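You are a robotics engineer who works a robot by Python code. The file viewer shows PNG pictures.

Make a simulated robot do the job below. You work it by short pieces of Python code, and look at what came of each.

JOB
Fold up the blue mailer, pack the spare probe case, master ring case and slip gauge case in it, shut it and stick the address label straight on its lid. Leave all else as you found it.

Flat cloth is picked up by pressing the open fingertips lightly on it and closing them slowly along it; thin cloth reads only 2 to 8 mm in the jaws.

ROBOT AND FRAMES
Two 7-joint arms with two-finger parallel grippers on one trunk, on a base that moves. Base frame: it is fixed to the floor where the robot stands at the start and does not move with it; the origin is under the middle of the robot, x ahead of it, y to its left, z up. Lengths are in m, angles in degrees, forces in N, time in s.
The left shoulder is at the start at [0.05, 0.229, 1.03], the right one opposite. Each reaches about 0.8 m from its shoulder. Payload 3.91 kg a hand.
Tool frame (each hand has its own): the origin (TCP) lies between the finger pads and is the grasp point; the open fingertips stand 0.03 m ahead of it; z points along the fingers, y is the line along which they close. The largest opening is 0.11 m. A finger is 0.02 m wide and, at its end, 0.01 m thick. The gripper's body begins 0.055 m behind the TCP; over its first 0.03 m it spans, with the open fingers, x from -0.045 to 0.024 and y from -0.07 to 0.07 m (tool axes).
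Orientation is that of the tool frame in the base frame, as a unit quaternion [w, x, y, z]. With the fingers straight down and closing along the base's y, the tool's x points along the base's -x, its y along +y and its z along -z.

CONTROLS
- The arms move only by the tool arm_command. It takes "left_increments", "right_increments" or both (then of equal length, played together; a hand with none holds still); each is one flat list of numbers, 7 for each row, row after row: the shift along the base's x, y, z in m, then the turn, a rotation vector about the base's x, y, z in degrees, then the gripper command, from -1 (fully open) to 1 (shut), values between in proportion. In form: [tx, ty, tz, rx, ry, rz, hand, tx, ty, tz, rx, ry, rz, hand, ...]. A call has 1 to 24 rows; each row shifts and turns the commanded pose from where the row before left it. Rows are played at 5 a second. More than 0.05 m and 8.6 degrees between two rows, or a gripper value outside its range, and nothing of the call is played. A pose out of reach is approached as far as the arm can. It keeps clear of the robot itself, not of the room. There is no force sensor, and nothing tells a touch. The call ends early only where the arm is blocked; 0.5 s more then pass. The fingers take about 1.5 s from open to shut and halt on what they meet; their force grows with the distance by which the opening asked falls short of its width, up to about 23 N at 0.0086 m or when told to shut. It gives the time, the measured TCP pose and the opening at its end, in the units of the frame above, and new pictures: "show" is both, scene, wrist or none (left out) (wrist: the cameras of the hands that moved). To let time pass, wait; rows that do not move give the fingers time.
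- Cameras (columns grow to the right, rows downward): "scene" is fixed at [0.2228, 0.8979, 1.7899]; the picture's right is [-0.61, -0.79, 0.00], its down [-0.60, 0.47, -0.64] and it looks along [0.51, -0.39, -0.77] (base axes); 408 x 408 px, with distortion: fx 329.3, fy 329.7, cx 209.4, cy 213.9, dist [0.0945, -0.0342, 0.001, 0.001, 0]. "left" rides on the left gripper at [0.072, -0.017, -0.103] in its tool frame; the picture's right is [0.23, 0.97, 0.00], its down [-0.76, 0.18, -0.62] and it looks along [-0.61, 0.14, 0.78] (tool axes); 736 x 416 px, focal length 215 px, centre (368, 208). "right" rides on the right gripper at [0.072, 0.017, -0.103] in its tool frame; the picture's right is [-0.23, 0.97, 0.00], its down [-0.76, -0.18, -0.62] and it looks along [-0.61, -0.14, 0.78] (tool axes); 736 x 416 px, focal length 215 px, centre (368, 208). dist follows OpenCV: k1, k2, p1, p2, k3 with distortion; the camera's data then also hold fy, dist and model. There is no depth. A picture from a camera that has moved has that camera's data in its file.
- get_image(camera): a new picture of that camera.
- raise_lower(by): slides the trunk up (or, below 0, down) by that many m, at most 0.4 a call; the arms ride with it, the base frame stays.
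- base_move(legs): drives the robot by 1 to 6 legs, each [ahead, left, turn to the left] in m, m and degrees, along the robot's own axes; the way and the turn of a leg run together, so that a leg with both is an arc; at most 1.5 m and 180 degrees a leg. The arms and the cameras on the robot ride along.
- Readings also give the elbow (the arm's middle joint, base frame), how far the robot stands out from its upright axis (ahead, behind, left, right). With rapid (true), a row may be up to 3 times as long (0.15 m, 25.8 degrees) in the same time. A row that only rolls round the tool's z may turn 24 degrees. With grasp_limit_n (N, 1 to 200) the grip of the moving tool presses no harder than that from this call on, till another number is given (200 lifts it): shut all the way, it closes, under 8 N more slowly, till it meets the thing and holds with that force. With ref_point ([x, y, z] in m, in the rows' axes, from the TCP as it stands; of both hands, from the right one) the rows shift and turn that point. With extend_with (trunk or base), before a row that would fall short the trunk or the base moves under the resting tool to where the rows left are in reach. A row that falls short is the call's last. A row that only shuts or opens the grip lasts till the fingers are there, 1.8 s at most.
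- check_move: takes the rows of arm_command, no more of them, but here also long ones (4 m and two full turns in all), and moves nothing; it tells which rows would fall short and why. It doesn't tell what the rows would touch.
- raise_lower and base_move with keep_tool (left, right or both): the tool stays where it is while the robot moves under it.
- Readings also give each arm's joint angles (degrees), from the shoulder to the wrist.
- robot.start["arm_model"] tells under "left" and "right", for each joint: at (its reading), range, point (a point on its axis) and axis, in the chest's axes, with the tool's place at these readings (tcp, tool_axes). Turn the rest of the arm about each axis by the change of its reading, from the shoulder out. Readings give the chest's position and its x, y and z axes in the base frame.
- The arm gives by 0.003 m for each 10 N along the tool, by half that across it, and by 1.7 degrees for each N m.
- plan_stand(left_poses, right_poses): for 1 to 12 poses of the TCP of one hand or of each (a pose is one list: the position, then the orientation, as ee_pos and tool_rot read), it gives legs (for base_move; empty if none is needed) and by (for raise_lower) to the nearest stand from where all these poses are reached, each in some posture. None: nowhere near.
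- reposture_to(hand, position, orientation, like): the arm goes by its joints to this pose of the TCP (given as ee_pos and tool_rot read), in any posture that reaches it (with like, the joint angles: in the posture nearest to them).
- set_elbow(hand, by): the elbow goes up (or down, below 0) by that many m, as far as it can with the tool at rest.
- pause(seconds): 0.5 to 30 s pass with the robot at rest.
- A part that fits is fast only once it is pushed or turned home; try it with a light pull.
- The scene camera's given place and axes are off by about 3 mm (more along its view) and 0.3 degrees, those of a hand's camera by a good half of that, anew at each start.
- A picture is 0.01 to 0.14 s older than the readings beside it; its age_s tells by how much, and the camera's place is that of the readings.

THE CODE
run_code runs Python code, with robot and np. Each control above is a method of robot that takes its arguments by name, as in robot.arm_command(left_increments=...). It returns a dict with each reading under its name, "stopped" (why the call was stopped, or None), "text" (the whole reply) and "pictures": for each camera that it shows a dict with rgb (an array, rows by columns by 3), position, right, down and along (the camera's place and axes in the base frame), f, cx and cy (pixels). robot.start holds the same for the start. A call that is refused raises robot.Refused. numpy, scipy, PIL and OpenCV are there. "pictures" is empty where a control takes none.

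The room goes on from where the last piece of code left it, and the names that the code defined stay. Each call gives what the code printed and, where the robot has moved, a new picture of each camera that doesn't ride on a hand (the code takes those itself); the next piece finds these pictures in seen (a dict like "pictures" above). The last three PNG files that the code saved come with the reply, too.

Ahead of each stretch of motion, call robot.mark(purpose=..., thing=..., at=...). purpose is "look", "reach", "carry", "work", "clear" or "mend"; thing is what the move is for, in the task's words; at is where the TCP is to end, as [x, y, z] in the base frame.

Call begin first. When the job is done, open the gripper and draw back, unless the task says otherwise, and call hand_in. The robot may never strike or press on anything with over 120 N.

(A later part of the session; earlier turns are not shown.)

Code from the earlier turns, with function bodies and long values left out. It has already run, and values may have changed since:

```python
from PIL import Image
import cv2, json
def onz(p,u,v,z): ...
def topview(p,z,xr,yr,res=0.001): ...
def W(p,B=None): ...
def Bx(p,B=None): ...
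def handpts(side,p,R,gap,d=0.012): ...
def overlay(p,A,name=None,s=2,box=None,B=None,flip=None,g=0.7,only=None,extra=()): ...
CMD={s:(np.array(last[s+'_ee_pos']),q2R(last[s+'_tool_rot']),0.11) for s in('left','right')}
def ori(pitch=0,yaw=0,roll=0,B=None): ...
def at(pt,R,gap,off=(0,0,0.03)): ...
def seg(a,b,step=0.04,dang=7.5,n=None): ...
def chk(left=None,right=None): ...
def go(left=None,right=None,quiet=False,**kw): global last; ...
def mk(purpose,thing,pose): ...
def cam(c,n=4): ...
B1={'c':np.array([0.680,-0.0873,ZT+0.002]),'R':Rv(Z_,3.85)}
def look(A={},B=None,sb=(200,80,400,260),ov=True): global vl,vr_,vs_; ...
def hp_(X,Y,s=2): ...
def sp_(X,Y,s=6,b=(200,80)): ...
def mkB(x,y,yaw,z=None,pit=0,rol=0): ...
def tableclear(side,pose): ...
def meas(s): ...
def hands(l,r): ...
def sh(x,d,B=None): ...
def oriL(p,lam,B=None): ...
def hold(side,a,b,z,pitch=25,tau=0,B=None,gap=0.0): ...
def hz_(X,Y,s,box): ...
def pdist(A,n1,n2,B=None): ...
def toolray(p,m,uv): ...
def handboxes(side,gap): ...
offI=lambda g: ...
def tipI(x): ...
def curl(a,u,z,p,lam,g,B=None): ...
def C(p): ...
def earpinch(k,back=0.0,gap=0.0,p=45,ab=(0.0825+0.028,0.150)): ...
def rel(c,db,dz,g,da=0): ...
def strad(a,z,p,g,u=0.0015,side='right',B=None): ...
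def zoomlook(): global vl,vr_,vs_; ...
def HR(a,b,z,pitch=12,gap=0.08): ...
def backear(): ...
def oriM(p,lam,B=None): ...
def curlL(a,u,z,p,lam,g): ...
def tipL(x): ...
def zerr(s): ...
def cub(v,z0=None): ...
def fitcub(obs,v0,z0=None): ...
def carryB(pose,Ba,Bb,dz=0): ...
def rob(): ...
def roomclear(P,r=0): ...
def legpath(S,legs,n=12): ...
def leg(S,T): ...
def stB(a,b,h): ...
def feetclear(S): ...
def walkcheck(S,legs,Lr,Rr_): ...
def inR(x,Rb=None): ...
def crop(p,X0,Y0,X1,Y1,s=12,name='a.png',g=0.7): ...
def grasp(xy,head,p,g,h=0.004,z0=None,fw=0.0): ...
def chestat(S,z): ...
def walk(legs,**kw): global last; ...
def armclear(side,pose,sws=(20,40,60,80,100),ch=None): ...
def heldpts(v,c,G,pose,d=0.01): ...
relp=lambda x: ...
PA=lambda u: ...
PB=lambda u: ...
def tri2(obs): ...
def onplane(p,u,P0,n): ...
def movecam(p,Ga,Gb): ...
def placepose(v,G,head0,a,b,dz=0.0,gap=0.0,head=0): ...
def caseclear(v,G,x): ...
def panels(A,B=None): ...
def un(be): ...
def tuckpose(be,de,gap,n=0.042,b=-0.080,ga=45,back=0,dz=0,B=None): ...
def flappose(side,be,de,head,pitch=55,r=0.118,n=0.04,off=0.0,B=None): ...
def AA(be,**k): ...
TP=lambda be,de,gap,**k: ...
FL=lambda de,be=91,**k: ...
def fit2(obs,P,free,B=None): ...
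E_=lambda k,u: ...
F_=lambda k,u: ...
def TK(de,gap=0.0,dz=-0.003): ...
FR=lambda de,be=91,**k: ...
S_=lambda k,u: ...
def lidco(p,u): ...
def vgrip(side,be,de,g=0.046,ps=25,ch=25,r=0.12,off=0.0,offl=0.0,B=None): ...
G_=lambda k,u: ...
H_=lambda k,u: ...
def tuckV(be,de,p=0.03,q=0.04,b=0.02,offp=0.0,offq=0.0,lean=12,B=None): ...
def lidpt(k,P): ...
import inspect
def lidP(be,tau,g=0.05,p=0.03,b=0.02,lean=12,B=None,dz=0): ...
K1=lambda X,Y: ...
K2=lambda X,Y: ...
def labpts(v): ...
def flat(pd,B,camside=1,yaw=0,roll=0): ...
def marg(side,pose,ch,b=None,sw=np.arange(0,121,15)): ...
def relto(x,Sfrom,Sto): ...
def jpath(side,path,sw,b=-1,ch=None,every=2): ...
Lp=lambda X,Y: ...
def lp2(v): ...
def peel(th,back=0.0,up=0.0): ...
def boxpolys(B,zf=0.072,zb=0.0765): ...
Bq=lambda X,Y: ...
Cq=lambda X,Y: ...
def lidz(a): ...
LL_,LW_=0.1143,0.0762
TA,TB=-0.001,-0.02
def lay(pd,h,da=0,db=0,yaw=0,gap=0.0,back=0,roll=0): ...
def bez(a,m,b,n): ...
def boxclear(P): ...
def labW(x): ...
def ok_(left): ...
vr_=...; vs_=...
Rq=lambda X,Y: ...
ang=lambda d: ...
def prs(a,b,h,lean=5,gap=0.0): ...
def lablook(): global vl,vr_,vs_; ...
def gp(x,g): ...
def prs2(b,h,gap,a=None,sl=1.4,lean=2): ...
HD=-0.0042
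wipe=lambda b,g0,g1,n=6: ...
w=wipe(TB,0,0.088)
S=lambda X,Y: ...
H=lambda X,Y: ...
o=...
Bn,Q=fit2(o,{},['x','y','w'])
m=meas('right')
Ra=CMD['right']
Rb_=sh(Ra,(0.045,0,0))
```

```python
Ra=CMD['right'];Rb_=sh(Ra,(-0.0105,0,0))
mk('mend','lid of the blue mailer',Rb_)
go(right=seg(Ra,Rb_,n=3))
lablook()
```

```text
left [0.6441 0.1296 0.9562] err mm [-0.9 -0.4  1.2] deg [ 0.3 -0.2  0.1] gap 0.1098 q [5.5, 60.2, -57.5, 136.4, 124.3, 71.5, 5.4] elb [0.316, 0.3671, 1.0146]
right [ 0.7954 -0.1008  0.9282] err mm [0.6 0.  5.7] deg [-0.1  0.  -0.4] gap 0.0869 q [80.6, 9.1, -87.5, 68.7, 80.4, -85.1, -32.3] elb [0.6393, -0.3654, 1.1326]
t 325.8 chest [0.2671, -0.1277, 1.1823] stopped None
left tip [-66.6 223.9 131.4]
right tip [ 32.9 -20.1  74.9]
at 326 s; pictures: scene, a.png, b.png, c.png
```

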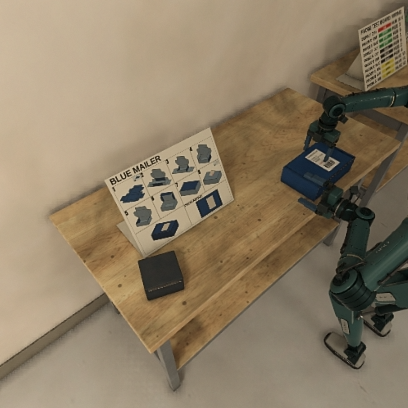

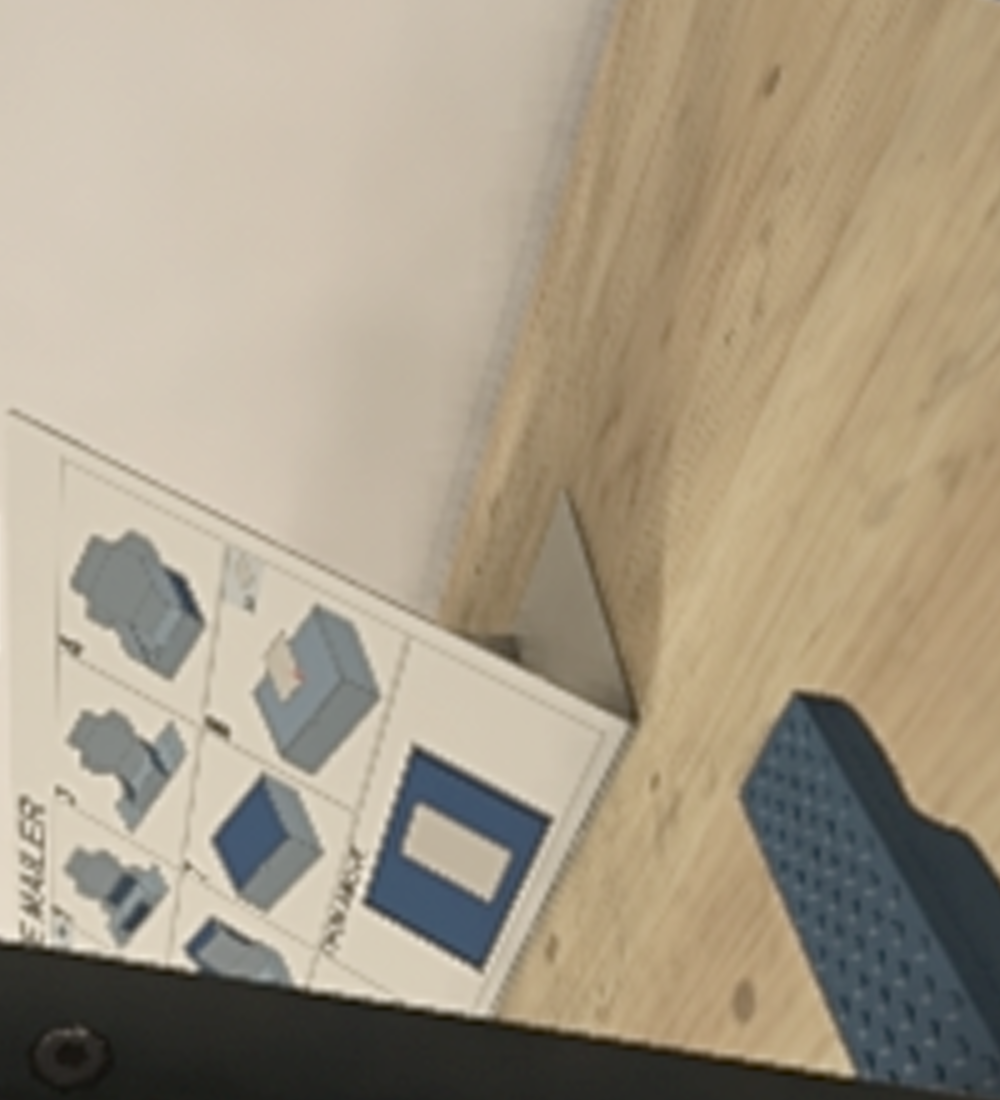

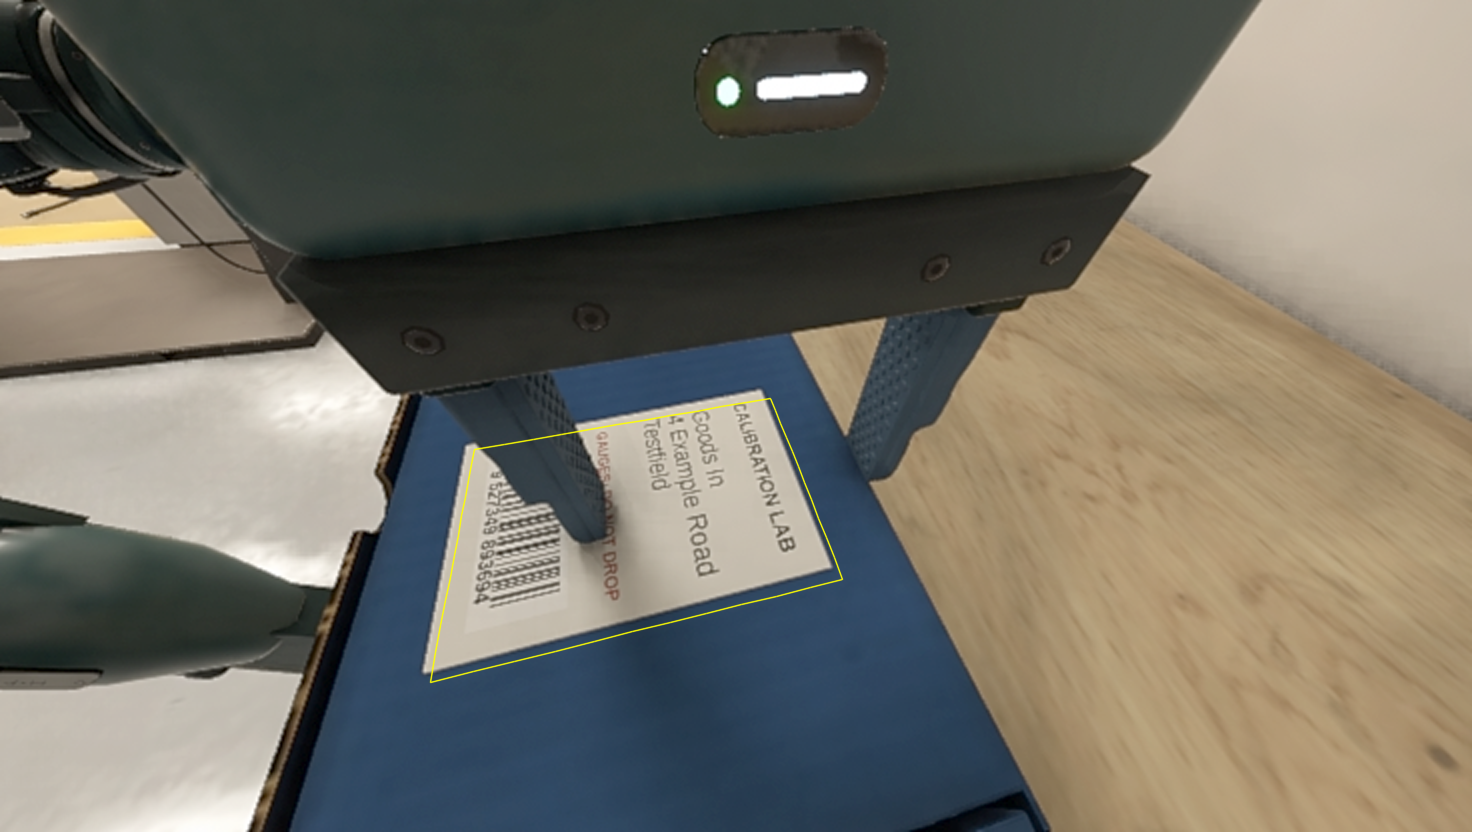

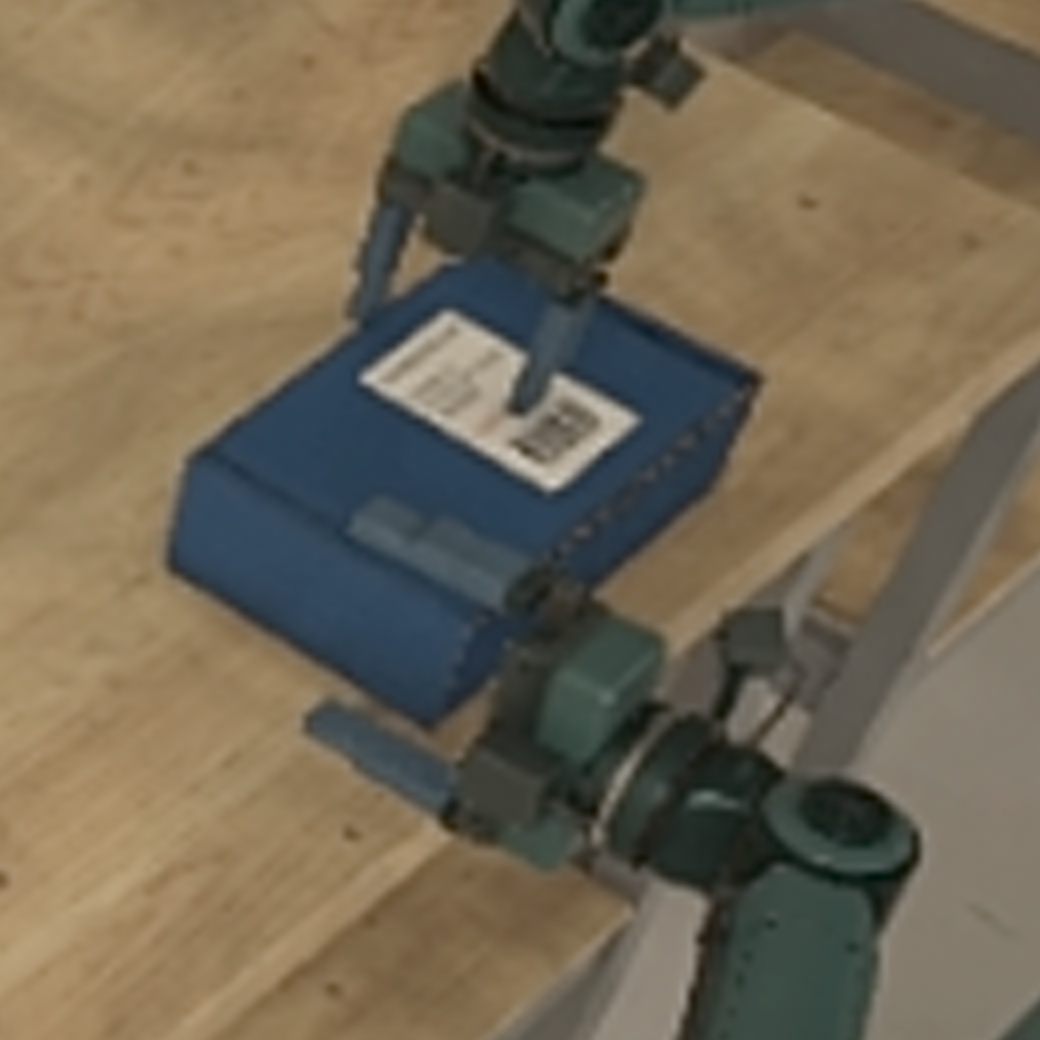

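```python
cA=crop(vr_,220,380,520,832,s=4,name='a.png',g=0.5)
cB2=crop(vr_,840,660,1140,832,s=6,name='b.png',g=0.5)
H=lambda X,Y:np.array(hp_(X,Y))
o=[(vs_,'FRT',S(764,379)),(vs_,'BLB',S(168,571)),(vs_,'FLB',S(430,727)),(vs_,'FRB',S(711,492)),(vr_,'nL',H(374,473)),(vr_,'nR',H(353,532)),(vr_,['FLT','FRT'],H(247,830))]
Bn,Q=fit2(o,{},['x','y','w']);print(Bx(vr_['position'],Bn))
for nm,us,z in(('lid front',[(421,400),(291,830)],0.070),('lid back',[(792,336),(1024,792)],0.075),('wall in',[(266,830)],0.0735),('lab back',[(763,390),(832,566)],0.075),('lab front',[(423,671),(466,446)],0.0715)):
    print(nm,[(Bx(onz(vr_,*H(*u),Bn['c'][2]+z),Bn)*1000).round(1).tolist() for u in us])
```

```text
a.png (476, 0, 626, 226)
b.png (166, 0, 316, 86)
{'x': 0.7564, 'y': -0.0801, 'w': 5.8618} shift [-4.9  3.3  0. ] res [0.7, 0.9, 1.7, 0.8, 0.7, 0.5, 0.0]
[ 0.01538334 -0.09908541  0.20369401]
lid front [[-78.9, 48.5, 70.0], [-78.4, -83.6, 70.0]]
lid back [[82.5, 50.0, 75.0], [81.9, -116.4, 75.0]]
wall in [[-81.0, -82.8, 73.5]]
lab back [[59.2, 18.9, 75.0], [59.0, -57.4, 75.0]]
lab front [[-56.3, -57.8, 71.5], [-56.7, 18.1, 71.5]]
at 326 s; pictures: a.png, b.png
```

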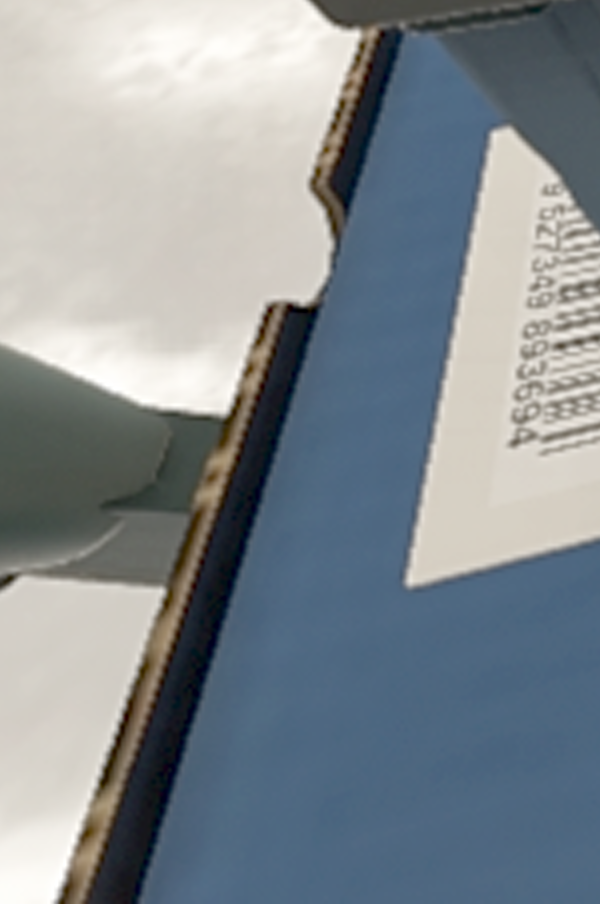

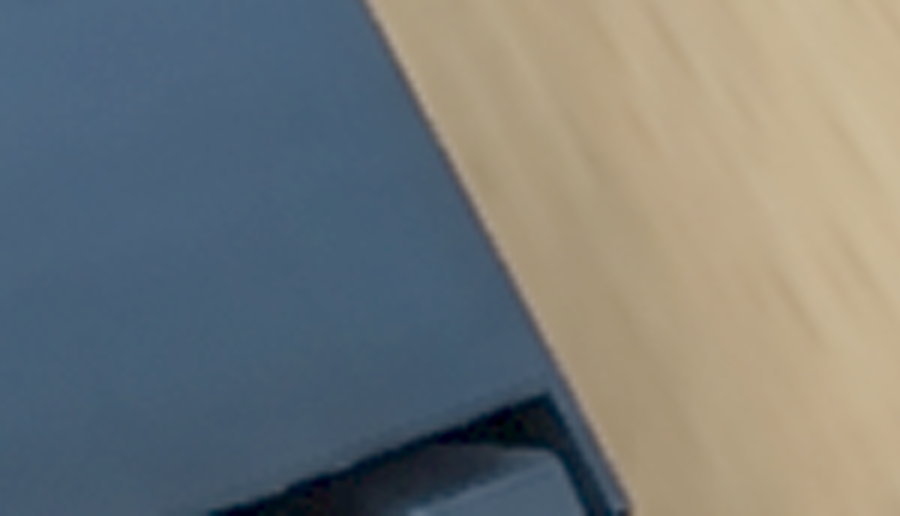

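```python
Ra=CMD['right'];Rb_=sh(Ra,(-0.0035,0,0))
mk('mend','lid of the blue mailer',Rb_)
go(right=seg(Ra,Rb_,n=2),quiet=True)
BOX=mkB(0.7564-0.0008,-0.0801,5.7)
AC=-0.0005;G_=0.084
dab=lambda b,h,a=AC:prs2(b,h,G_,a=a,sl=1.7)
up=gp(sh(Rb_,(0,0,0.014)),0.087)
p=[gp(sh(Rb_,(0,0,0.007)),0.088),up,dab(TB+0.014,0.012,0.012),dab(TB+0.024,0.007),dab(TB+0.024,0.002),dab(TB+0.024,-0.002),dab(TB+0.024,HD),dab(TB+0.024,HD)]
mk('work','address label',p[-1])
go(right=p)
tgt=np.array([W([TA+i*LL_/2,TB+j*LW_/2,lidz(TA+i*LL_/2)]) for i,j in((1,1),(1,-1),(-1,-1),(-1,1))])
lablook()
```

```text
left [0.6437 0.1292 0.9566] err mm [-1.3 -0.8  1.6] deg [ 0.3 -0.2  0.1] gap 0.1098 q [5.7, 60.4, -57.4, 136.7, 124.6, 71.6, 5.1] elb [0.315, 0.367, 1.0123]
right [ 0.7533 -0.0774  0.9256] err mm [-0.6 -0.1  3. ] deg [-0.2 -0.1  0.3] gap 0.0837 q [80.7, 8.6, -88.8, 77.1, 80.2, -85.3, -23.9] elb [0.636, -0.362, 1.1286]
t 328.1 chest [0.267, -0.1271, 1.1794] stopped None
left tip [-60.6 220.4 131.8]
right tip [-1.1  3.8 72.3]
at 328 s; pictures: scene, a.png, b.png, c.png
```

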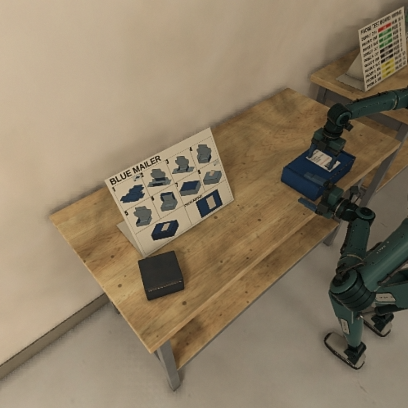

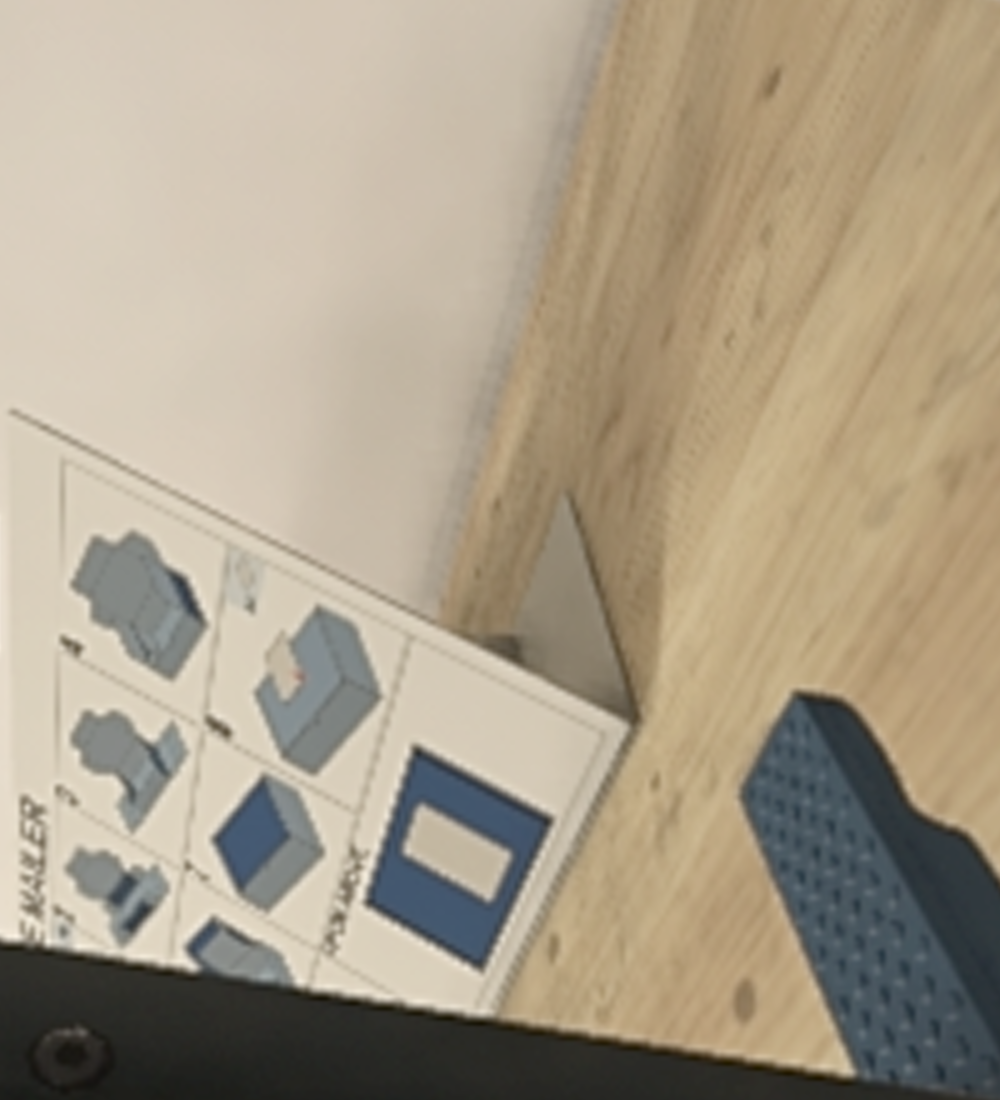

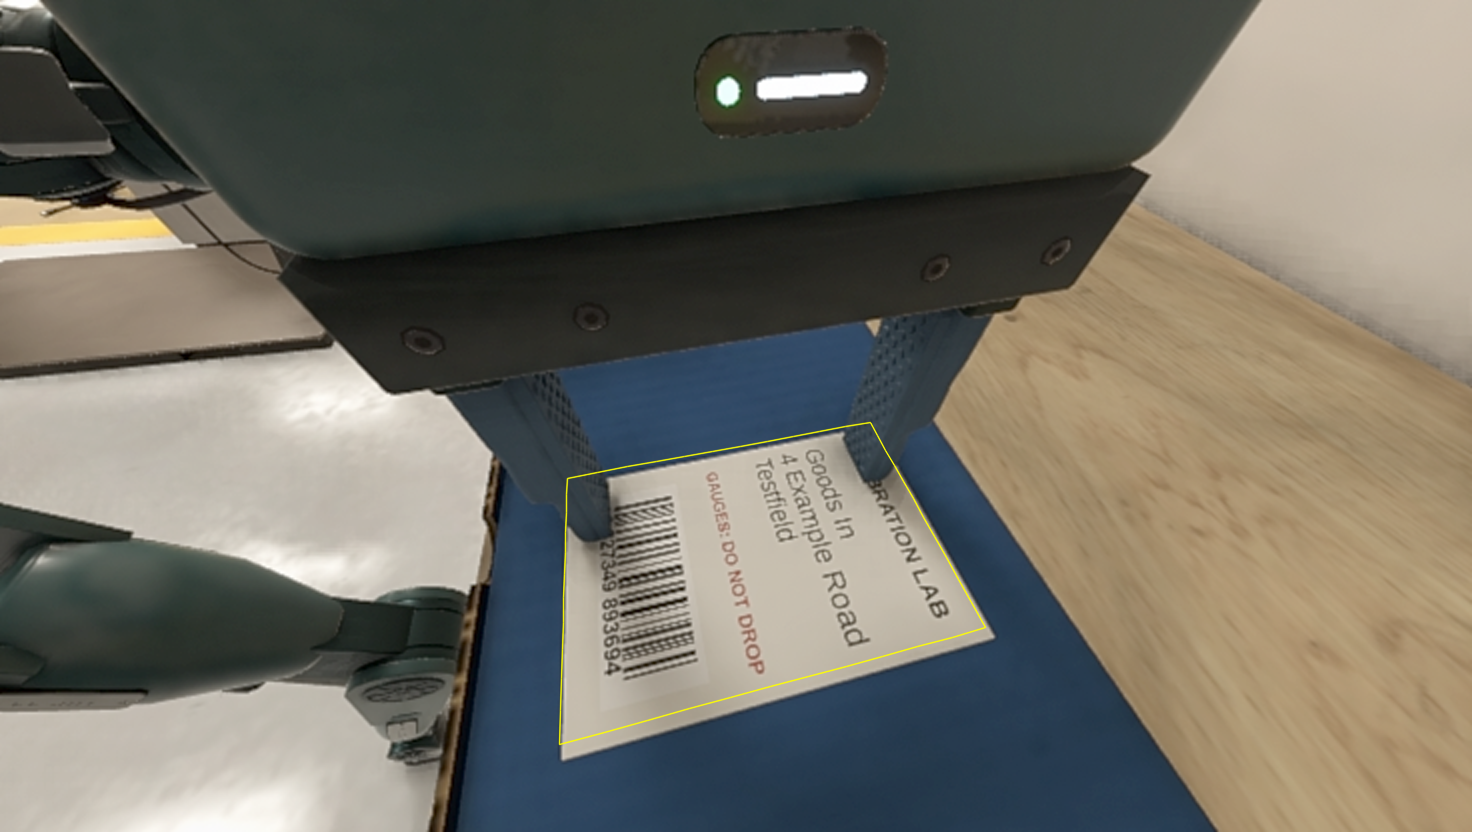

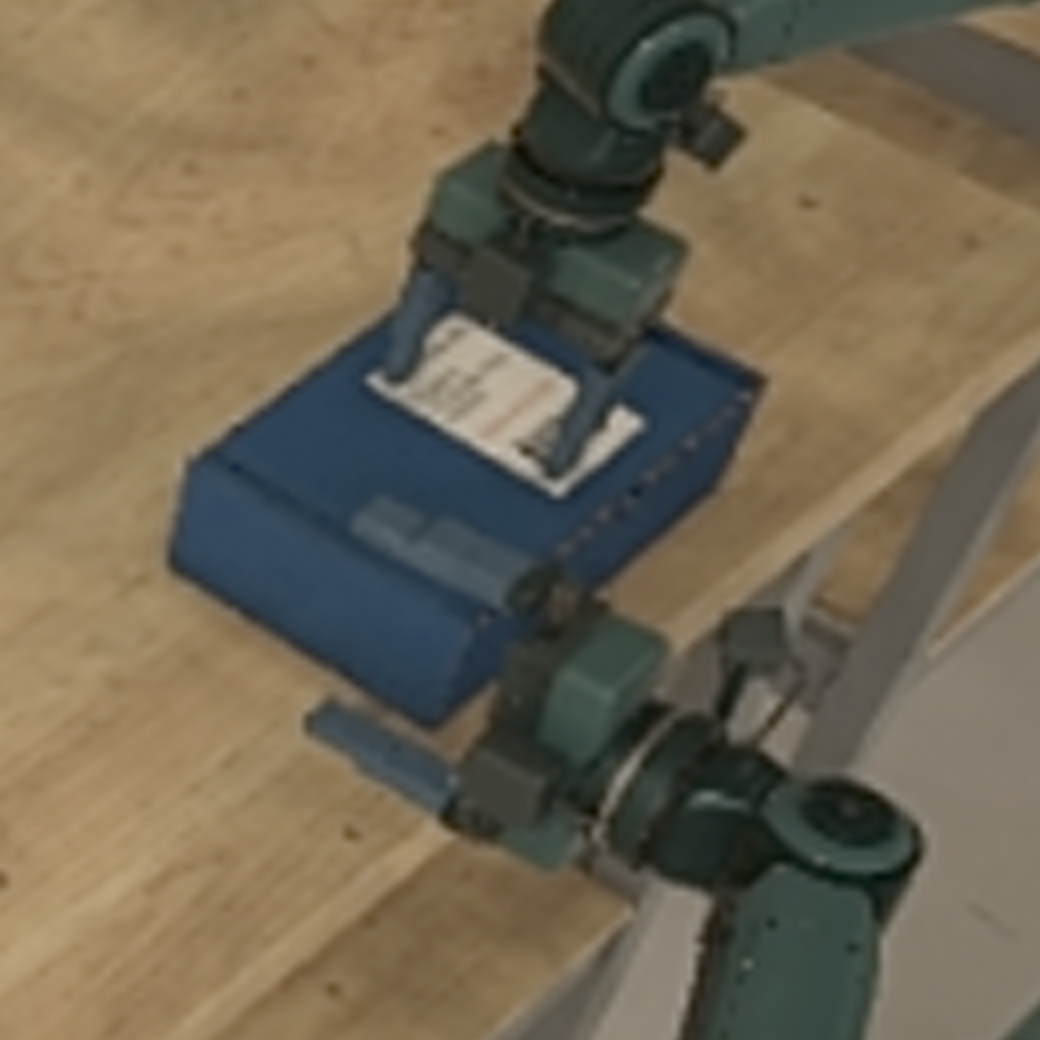

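```python
b1=TB+0.024;b2=TB-0.027
p=[dab(b1,0.003),dab(b1-0.008,0.010),dab((b1+b2)/2,0.013),dab(b2+0.006,0.009),dab(b2,0.003),dab(b2,-0.002),dab(b2,HD),dab(b2,HD)]
mk('work','address label',p[-1])
go(right=p)
vrDab=cam('right')
RE=at(W([-0.01,-0.15,0.21]),ori(22,90,0),0.11)
q_=[dab(b2,0.004),gp(dab(b2-0.001,0.02),0.088)];q_+=bez(q_[-1],gp(dab(b2-0.015,0.10),0.11),RE,7)
chk(right=q_)
mk('clear','blue mailer',RE)
go(right=q_)
look({},BOX,sb=(260,110,390,240),ov=False)
overlay(vs_,None,'a.png',s=8,box=(260,110,390,240));overlay(vrDab,None,'b.png',flip=2);overlay(vr_,None,'c.png',flip=2)
```

```text
left [0.644  0.1292 0.9561] err mm [-1.  -0.8  1.1] deg [ 0.3 -0.2  0.1] gap 0.1098 q [5.5, 60.2, -57.5, 136.3, 124.2, 71.4, 5.5] elb [0.3191, 0.3665, 1.0166]
right [ 0.7584 -0.1292  0.9258] err mm [-0.6 -1.2  3.2] deg [-0.1 -0.2 -0.1] gap 0.0841 q [80.6, 17.4, -89.1, 83.7, 80.4, -84.8, -26.0] elb [0.6295, -0.4093, 1.1318]
t 329.8 chest [0.2665, -0.1283, 1.1828] stopped None
every row is in reach
left [0.6436 0.1282 0.9564] err mm [-1.4 -1.8  1.4] deg [ 0.2 -0.2  0. ] gap 0.1098 q [5.5, 60.2, -57.5, 136.3, 124.2, 71.4, 5.5] elb [0.3151, 0.3658, 1.016]
right [ 0.7614 -0.2423  1.0617] err mm [-0.3 -0.8  0.6] deg [-0.  -0.3 -0.1] gap 0.1098 q [83.8, 43.0, -71.3, 94.9, 100.7, -87.8, -40.0] elb [0.5793, -0.5394, 1.1639]
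t 332.1 chest [0.2669, -0.1276, 1.1819] stopped None
at 332 s; pictures: scene, a.png, b.png, c.png
```

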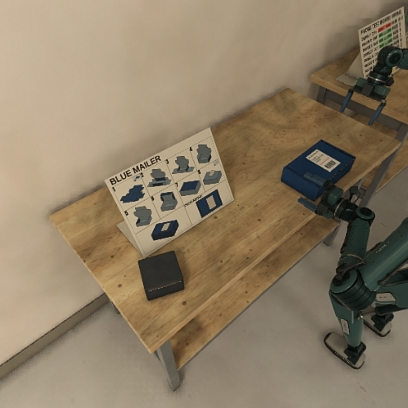

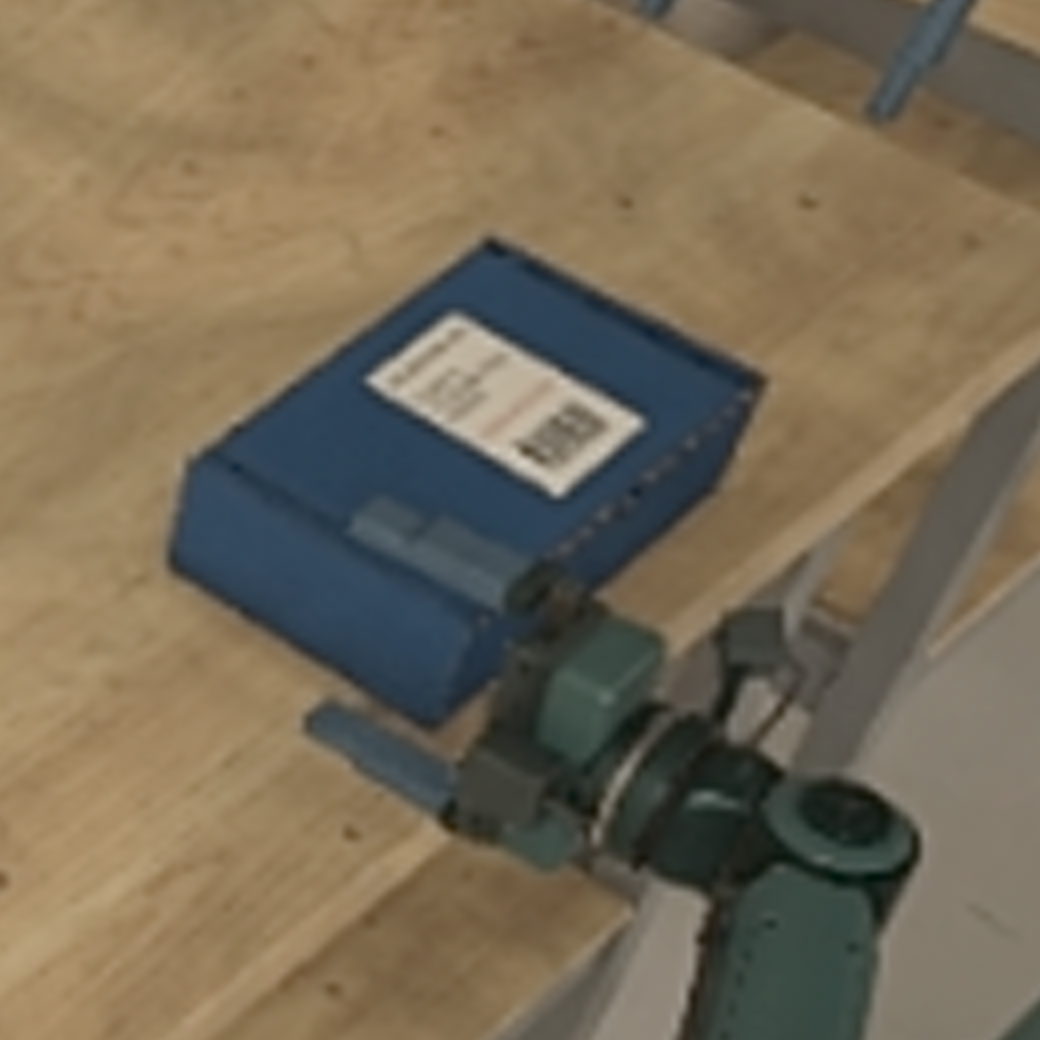

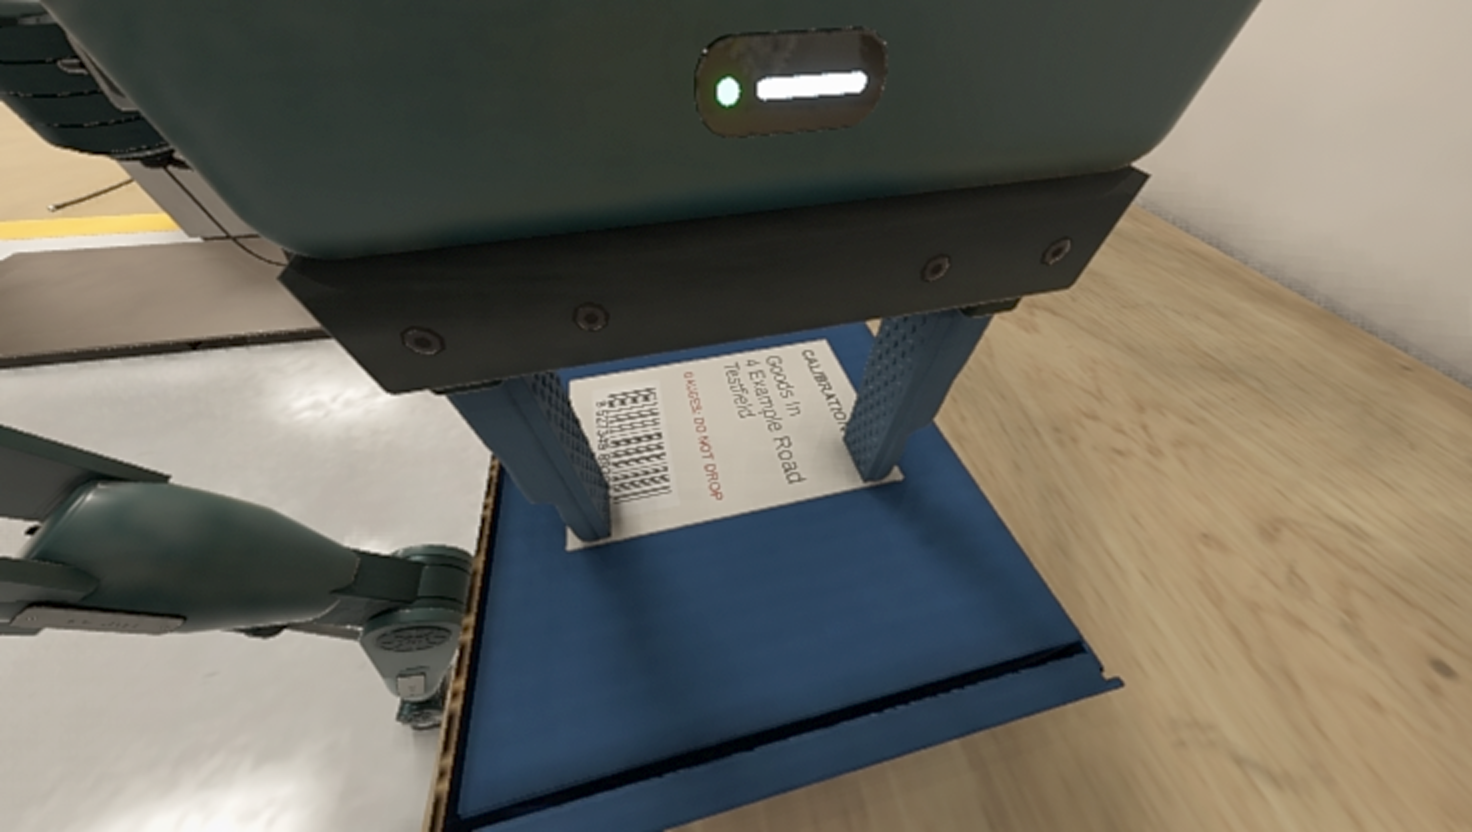

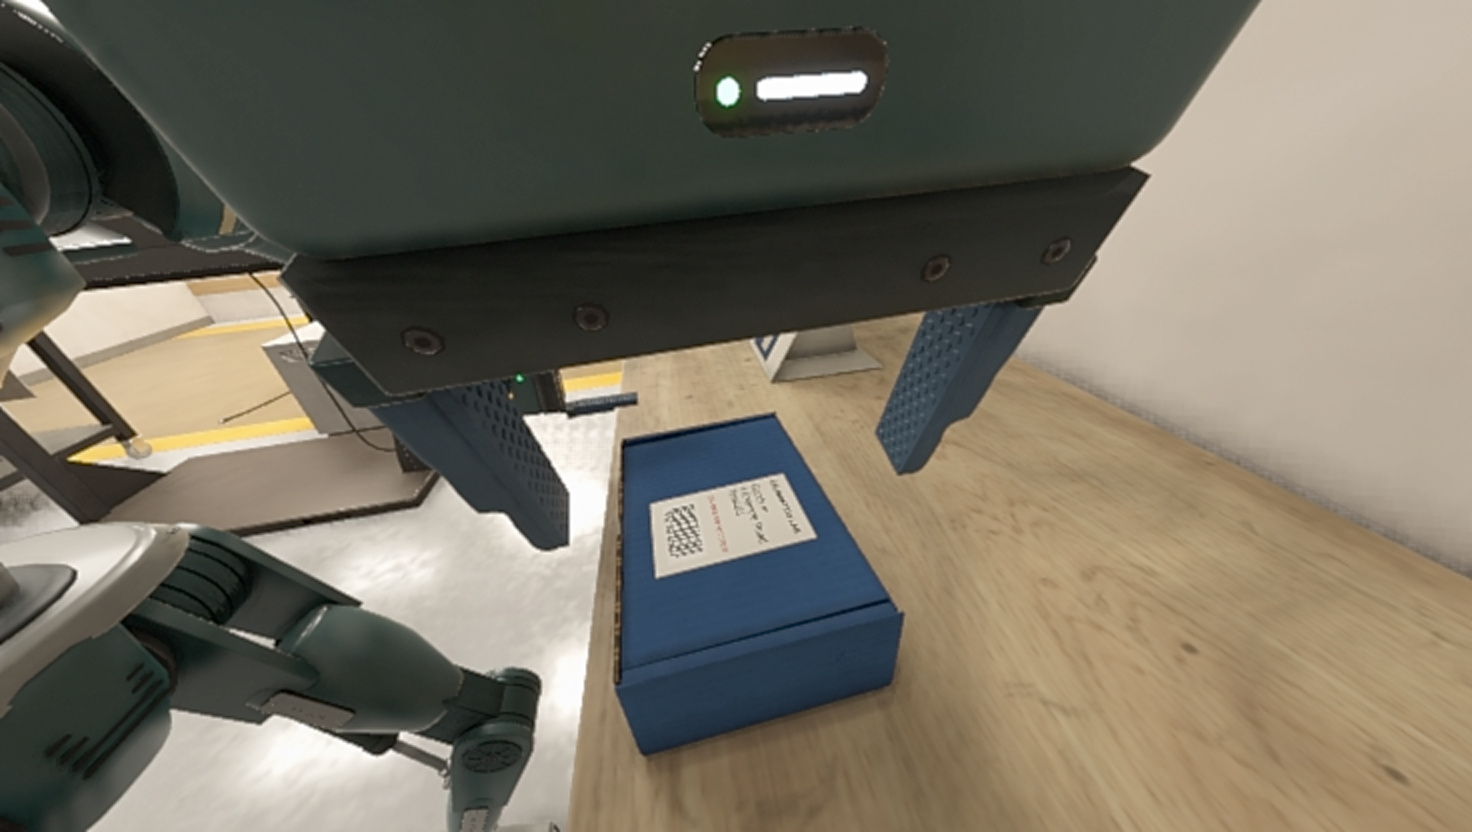

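```python
v0=vr_
last=robot.pause(seconds=4)
vr_=cam('right');vs_=cam('scene',8)
cF=crop(vr_,580,380,940,780,s=6,name='a.png',g=0.55)
d=np.abs(cv2.GaussianBlur(vr_['rgb'].astype(float),(3,3),0)-cv2.GaussianBlur(v0['rgb'].astype(float),(3,3),0)).max(2)[cF[1]:cF[3],cF[0]:cF[2]]
print('change over 4 s: max',d.max().round(1),'n>25',(d>25).sum())
s0=robot.start['pictures']['scene']['rgb']
Image.fromarray(np.hstack([cv2.resize(np.asarray(x).astype(np.uint8),None,fx=2,fy=2,interpolation=cv2.INTER_CUBIC) for x in(s0,vs_['rgb'])])).save('b.png')
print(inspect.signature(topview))
```

```text
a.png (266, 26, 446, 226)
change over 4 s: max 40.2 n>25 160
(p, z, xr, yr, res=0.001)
at 336 s; pictures: scene, a.png, b.png
```

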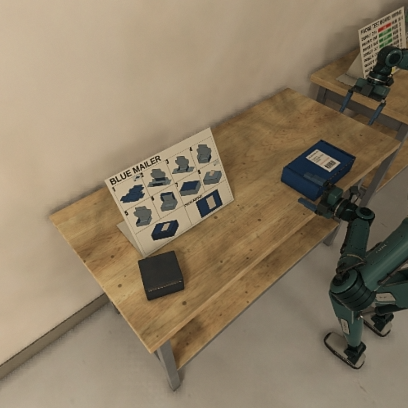

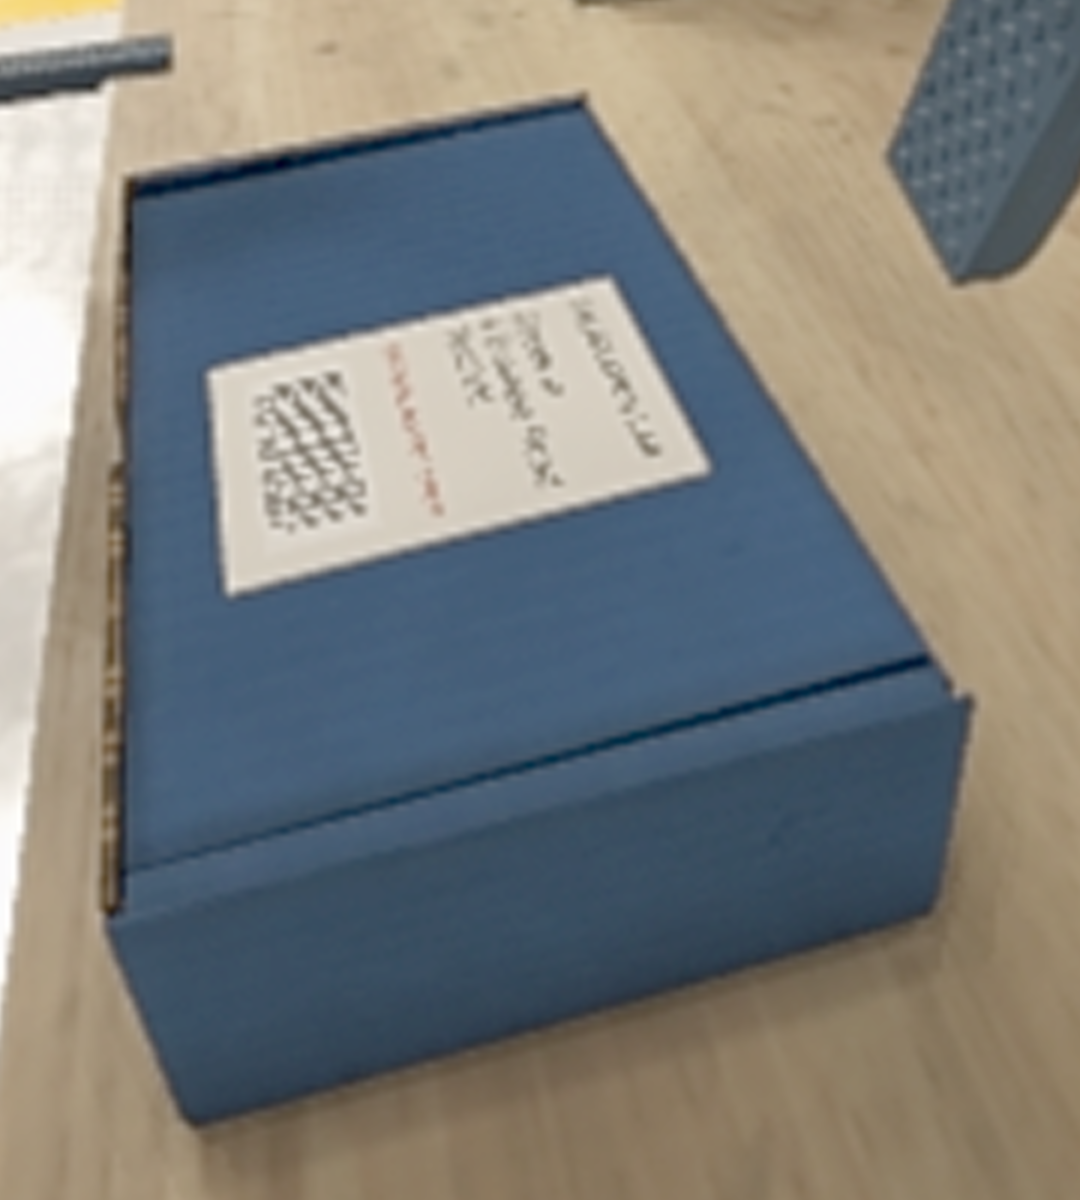

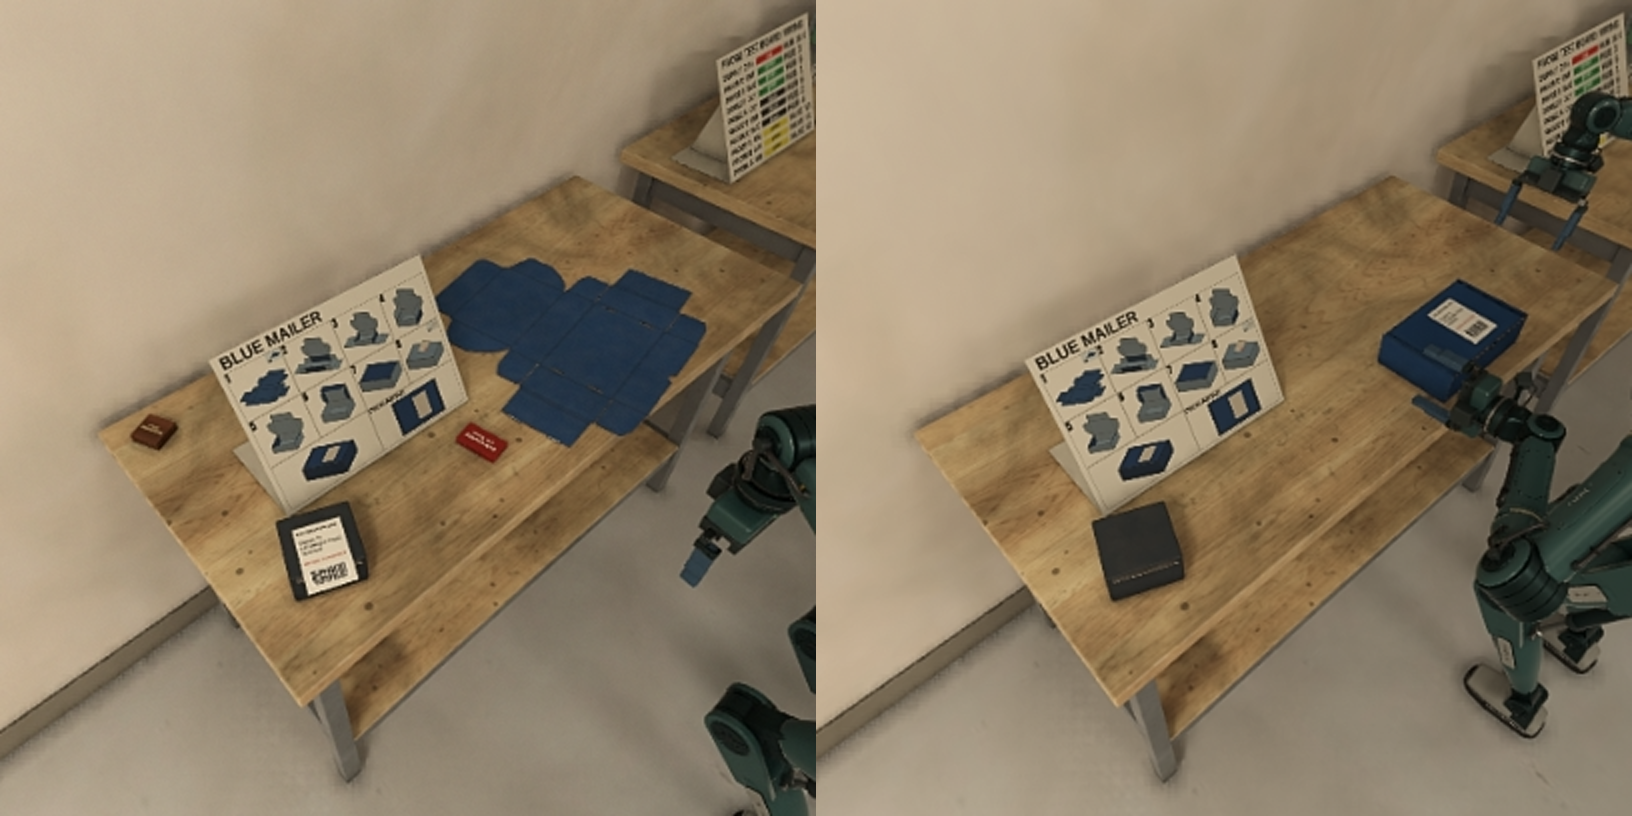

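```python
F=lambda X,Y:hz_(X,Y,6,cF)
o=[(vr_,k,F(*u)) for k,u in dict(FLT=(125,176),BLT=(586,92),BRT=(974,698),FRT=(103,917),FRB=(192,1130),BRB=(934,913)).items()]
Bn,Q=fit2(o,{},['x','y','w'])
q={k:Bx(onz(vr_,*F(*u),Bn['c'][2]+(0.0745 if k[0]=='B' else 0.0712)),Bn) for k,u in dict(BL=(612,276),BR=(713,470),FR=(229,599),FL=(206,373)).items()}
print({k:(v[:2]*1000).round(1).tolist() for k,v in q.items()},'centre',(np.mean(list(q.values()),0)[:2]*1000).round(1))
print('yaw',round(ang(q['BL']-q['FL']),2),round(ang(q['BR']-q['FR']),2),round(ang(q['BL']-q['BR'])-90,2),round(ang(q['FL']-q['FR'])-90,2))
print('front edge from table edge',(Bx(W([[-0.085,0.127,0],[-0.085,-0.127,0]],Bn),B1)[:,0]+0.043).round(3))
g=lambda p:cv2.cvtColor(np.asarray(p['rgb']).astype(np.uint8),cv2.COLOR_RGB2GRAY)
pts=np.array([F(*u) for u in[(206,373),(229,599),(713,470),(612,276),(103,917),(192,1130),(934,913),(974,698),(586,92)]],np.float32)
p2,st,_=cv2.calcOpticalFlowPyrLK(g(v0),g(vr_),pts,None,winSize=(13,13),maxLevel=1)
print('flow label',(p2-pts)[:4].round(2).tolist(),'box',(p2-pts)[4:].round(2).tolist())
print('clear of box',boxclear(handpts('left',*meas('left'))),boxclear(handpts('right',*meas('right'))),last['left_finger_gap'],last['right_finger_gap'],'table',tableclear('left',meas('left')))
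```

```text
{'x': 0.7582, 'y': -0.081, 'w': 5.5039} shift [ 2.5 -1.2  0. ] res [0.8, 0.7, 0.7, 1.7, 0.8, 0.8]
{'BL': [55.0, 19.3], 'BR': [54.8, -58.5], 'FR': [-59.9, -60.9], 'FL': [-61.9, 17.0]} centre [ -3.  -20.8]
yaw 1.14 1.17 -0.13 1.47
front edge from table edge [0.033 0.04 ]
flow label [[0.20999999344348907, 0.14000000059604645], [0.009999999776482582, 0.11999999731779099], [0.12999999523162842, 0.28999999165534973], [0.009999999776482582, 0.28999999165534973]] box [[0.12999999523162842, -0.07000000029802322], [-0.05999999865889549, -0.10000000149011612], [-0.20999999344348907, 0.10999999940395355], [-0.27000001072883606, 0.23000000417232513], [0.07000000029802322, 0.44999998807907104]]
clear of box 0.0812071608420209 0.13525196473802661 0.1098 0.1098 table 0.06524138869972773
at 336 s; pictures: none, as the robot has not moved
```

Request:
hand_in()

```text
Handed in.
```

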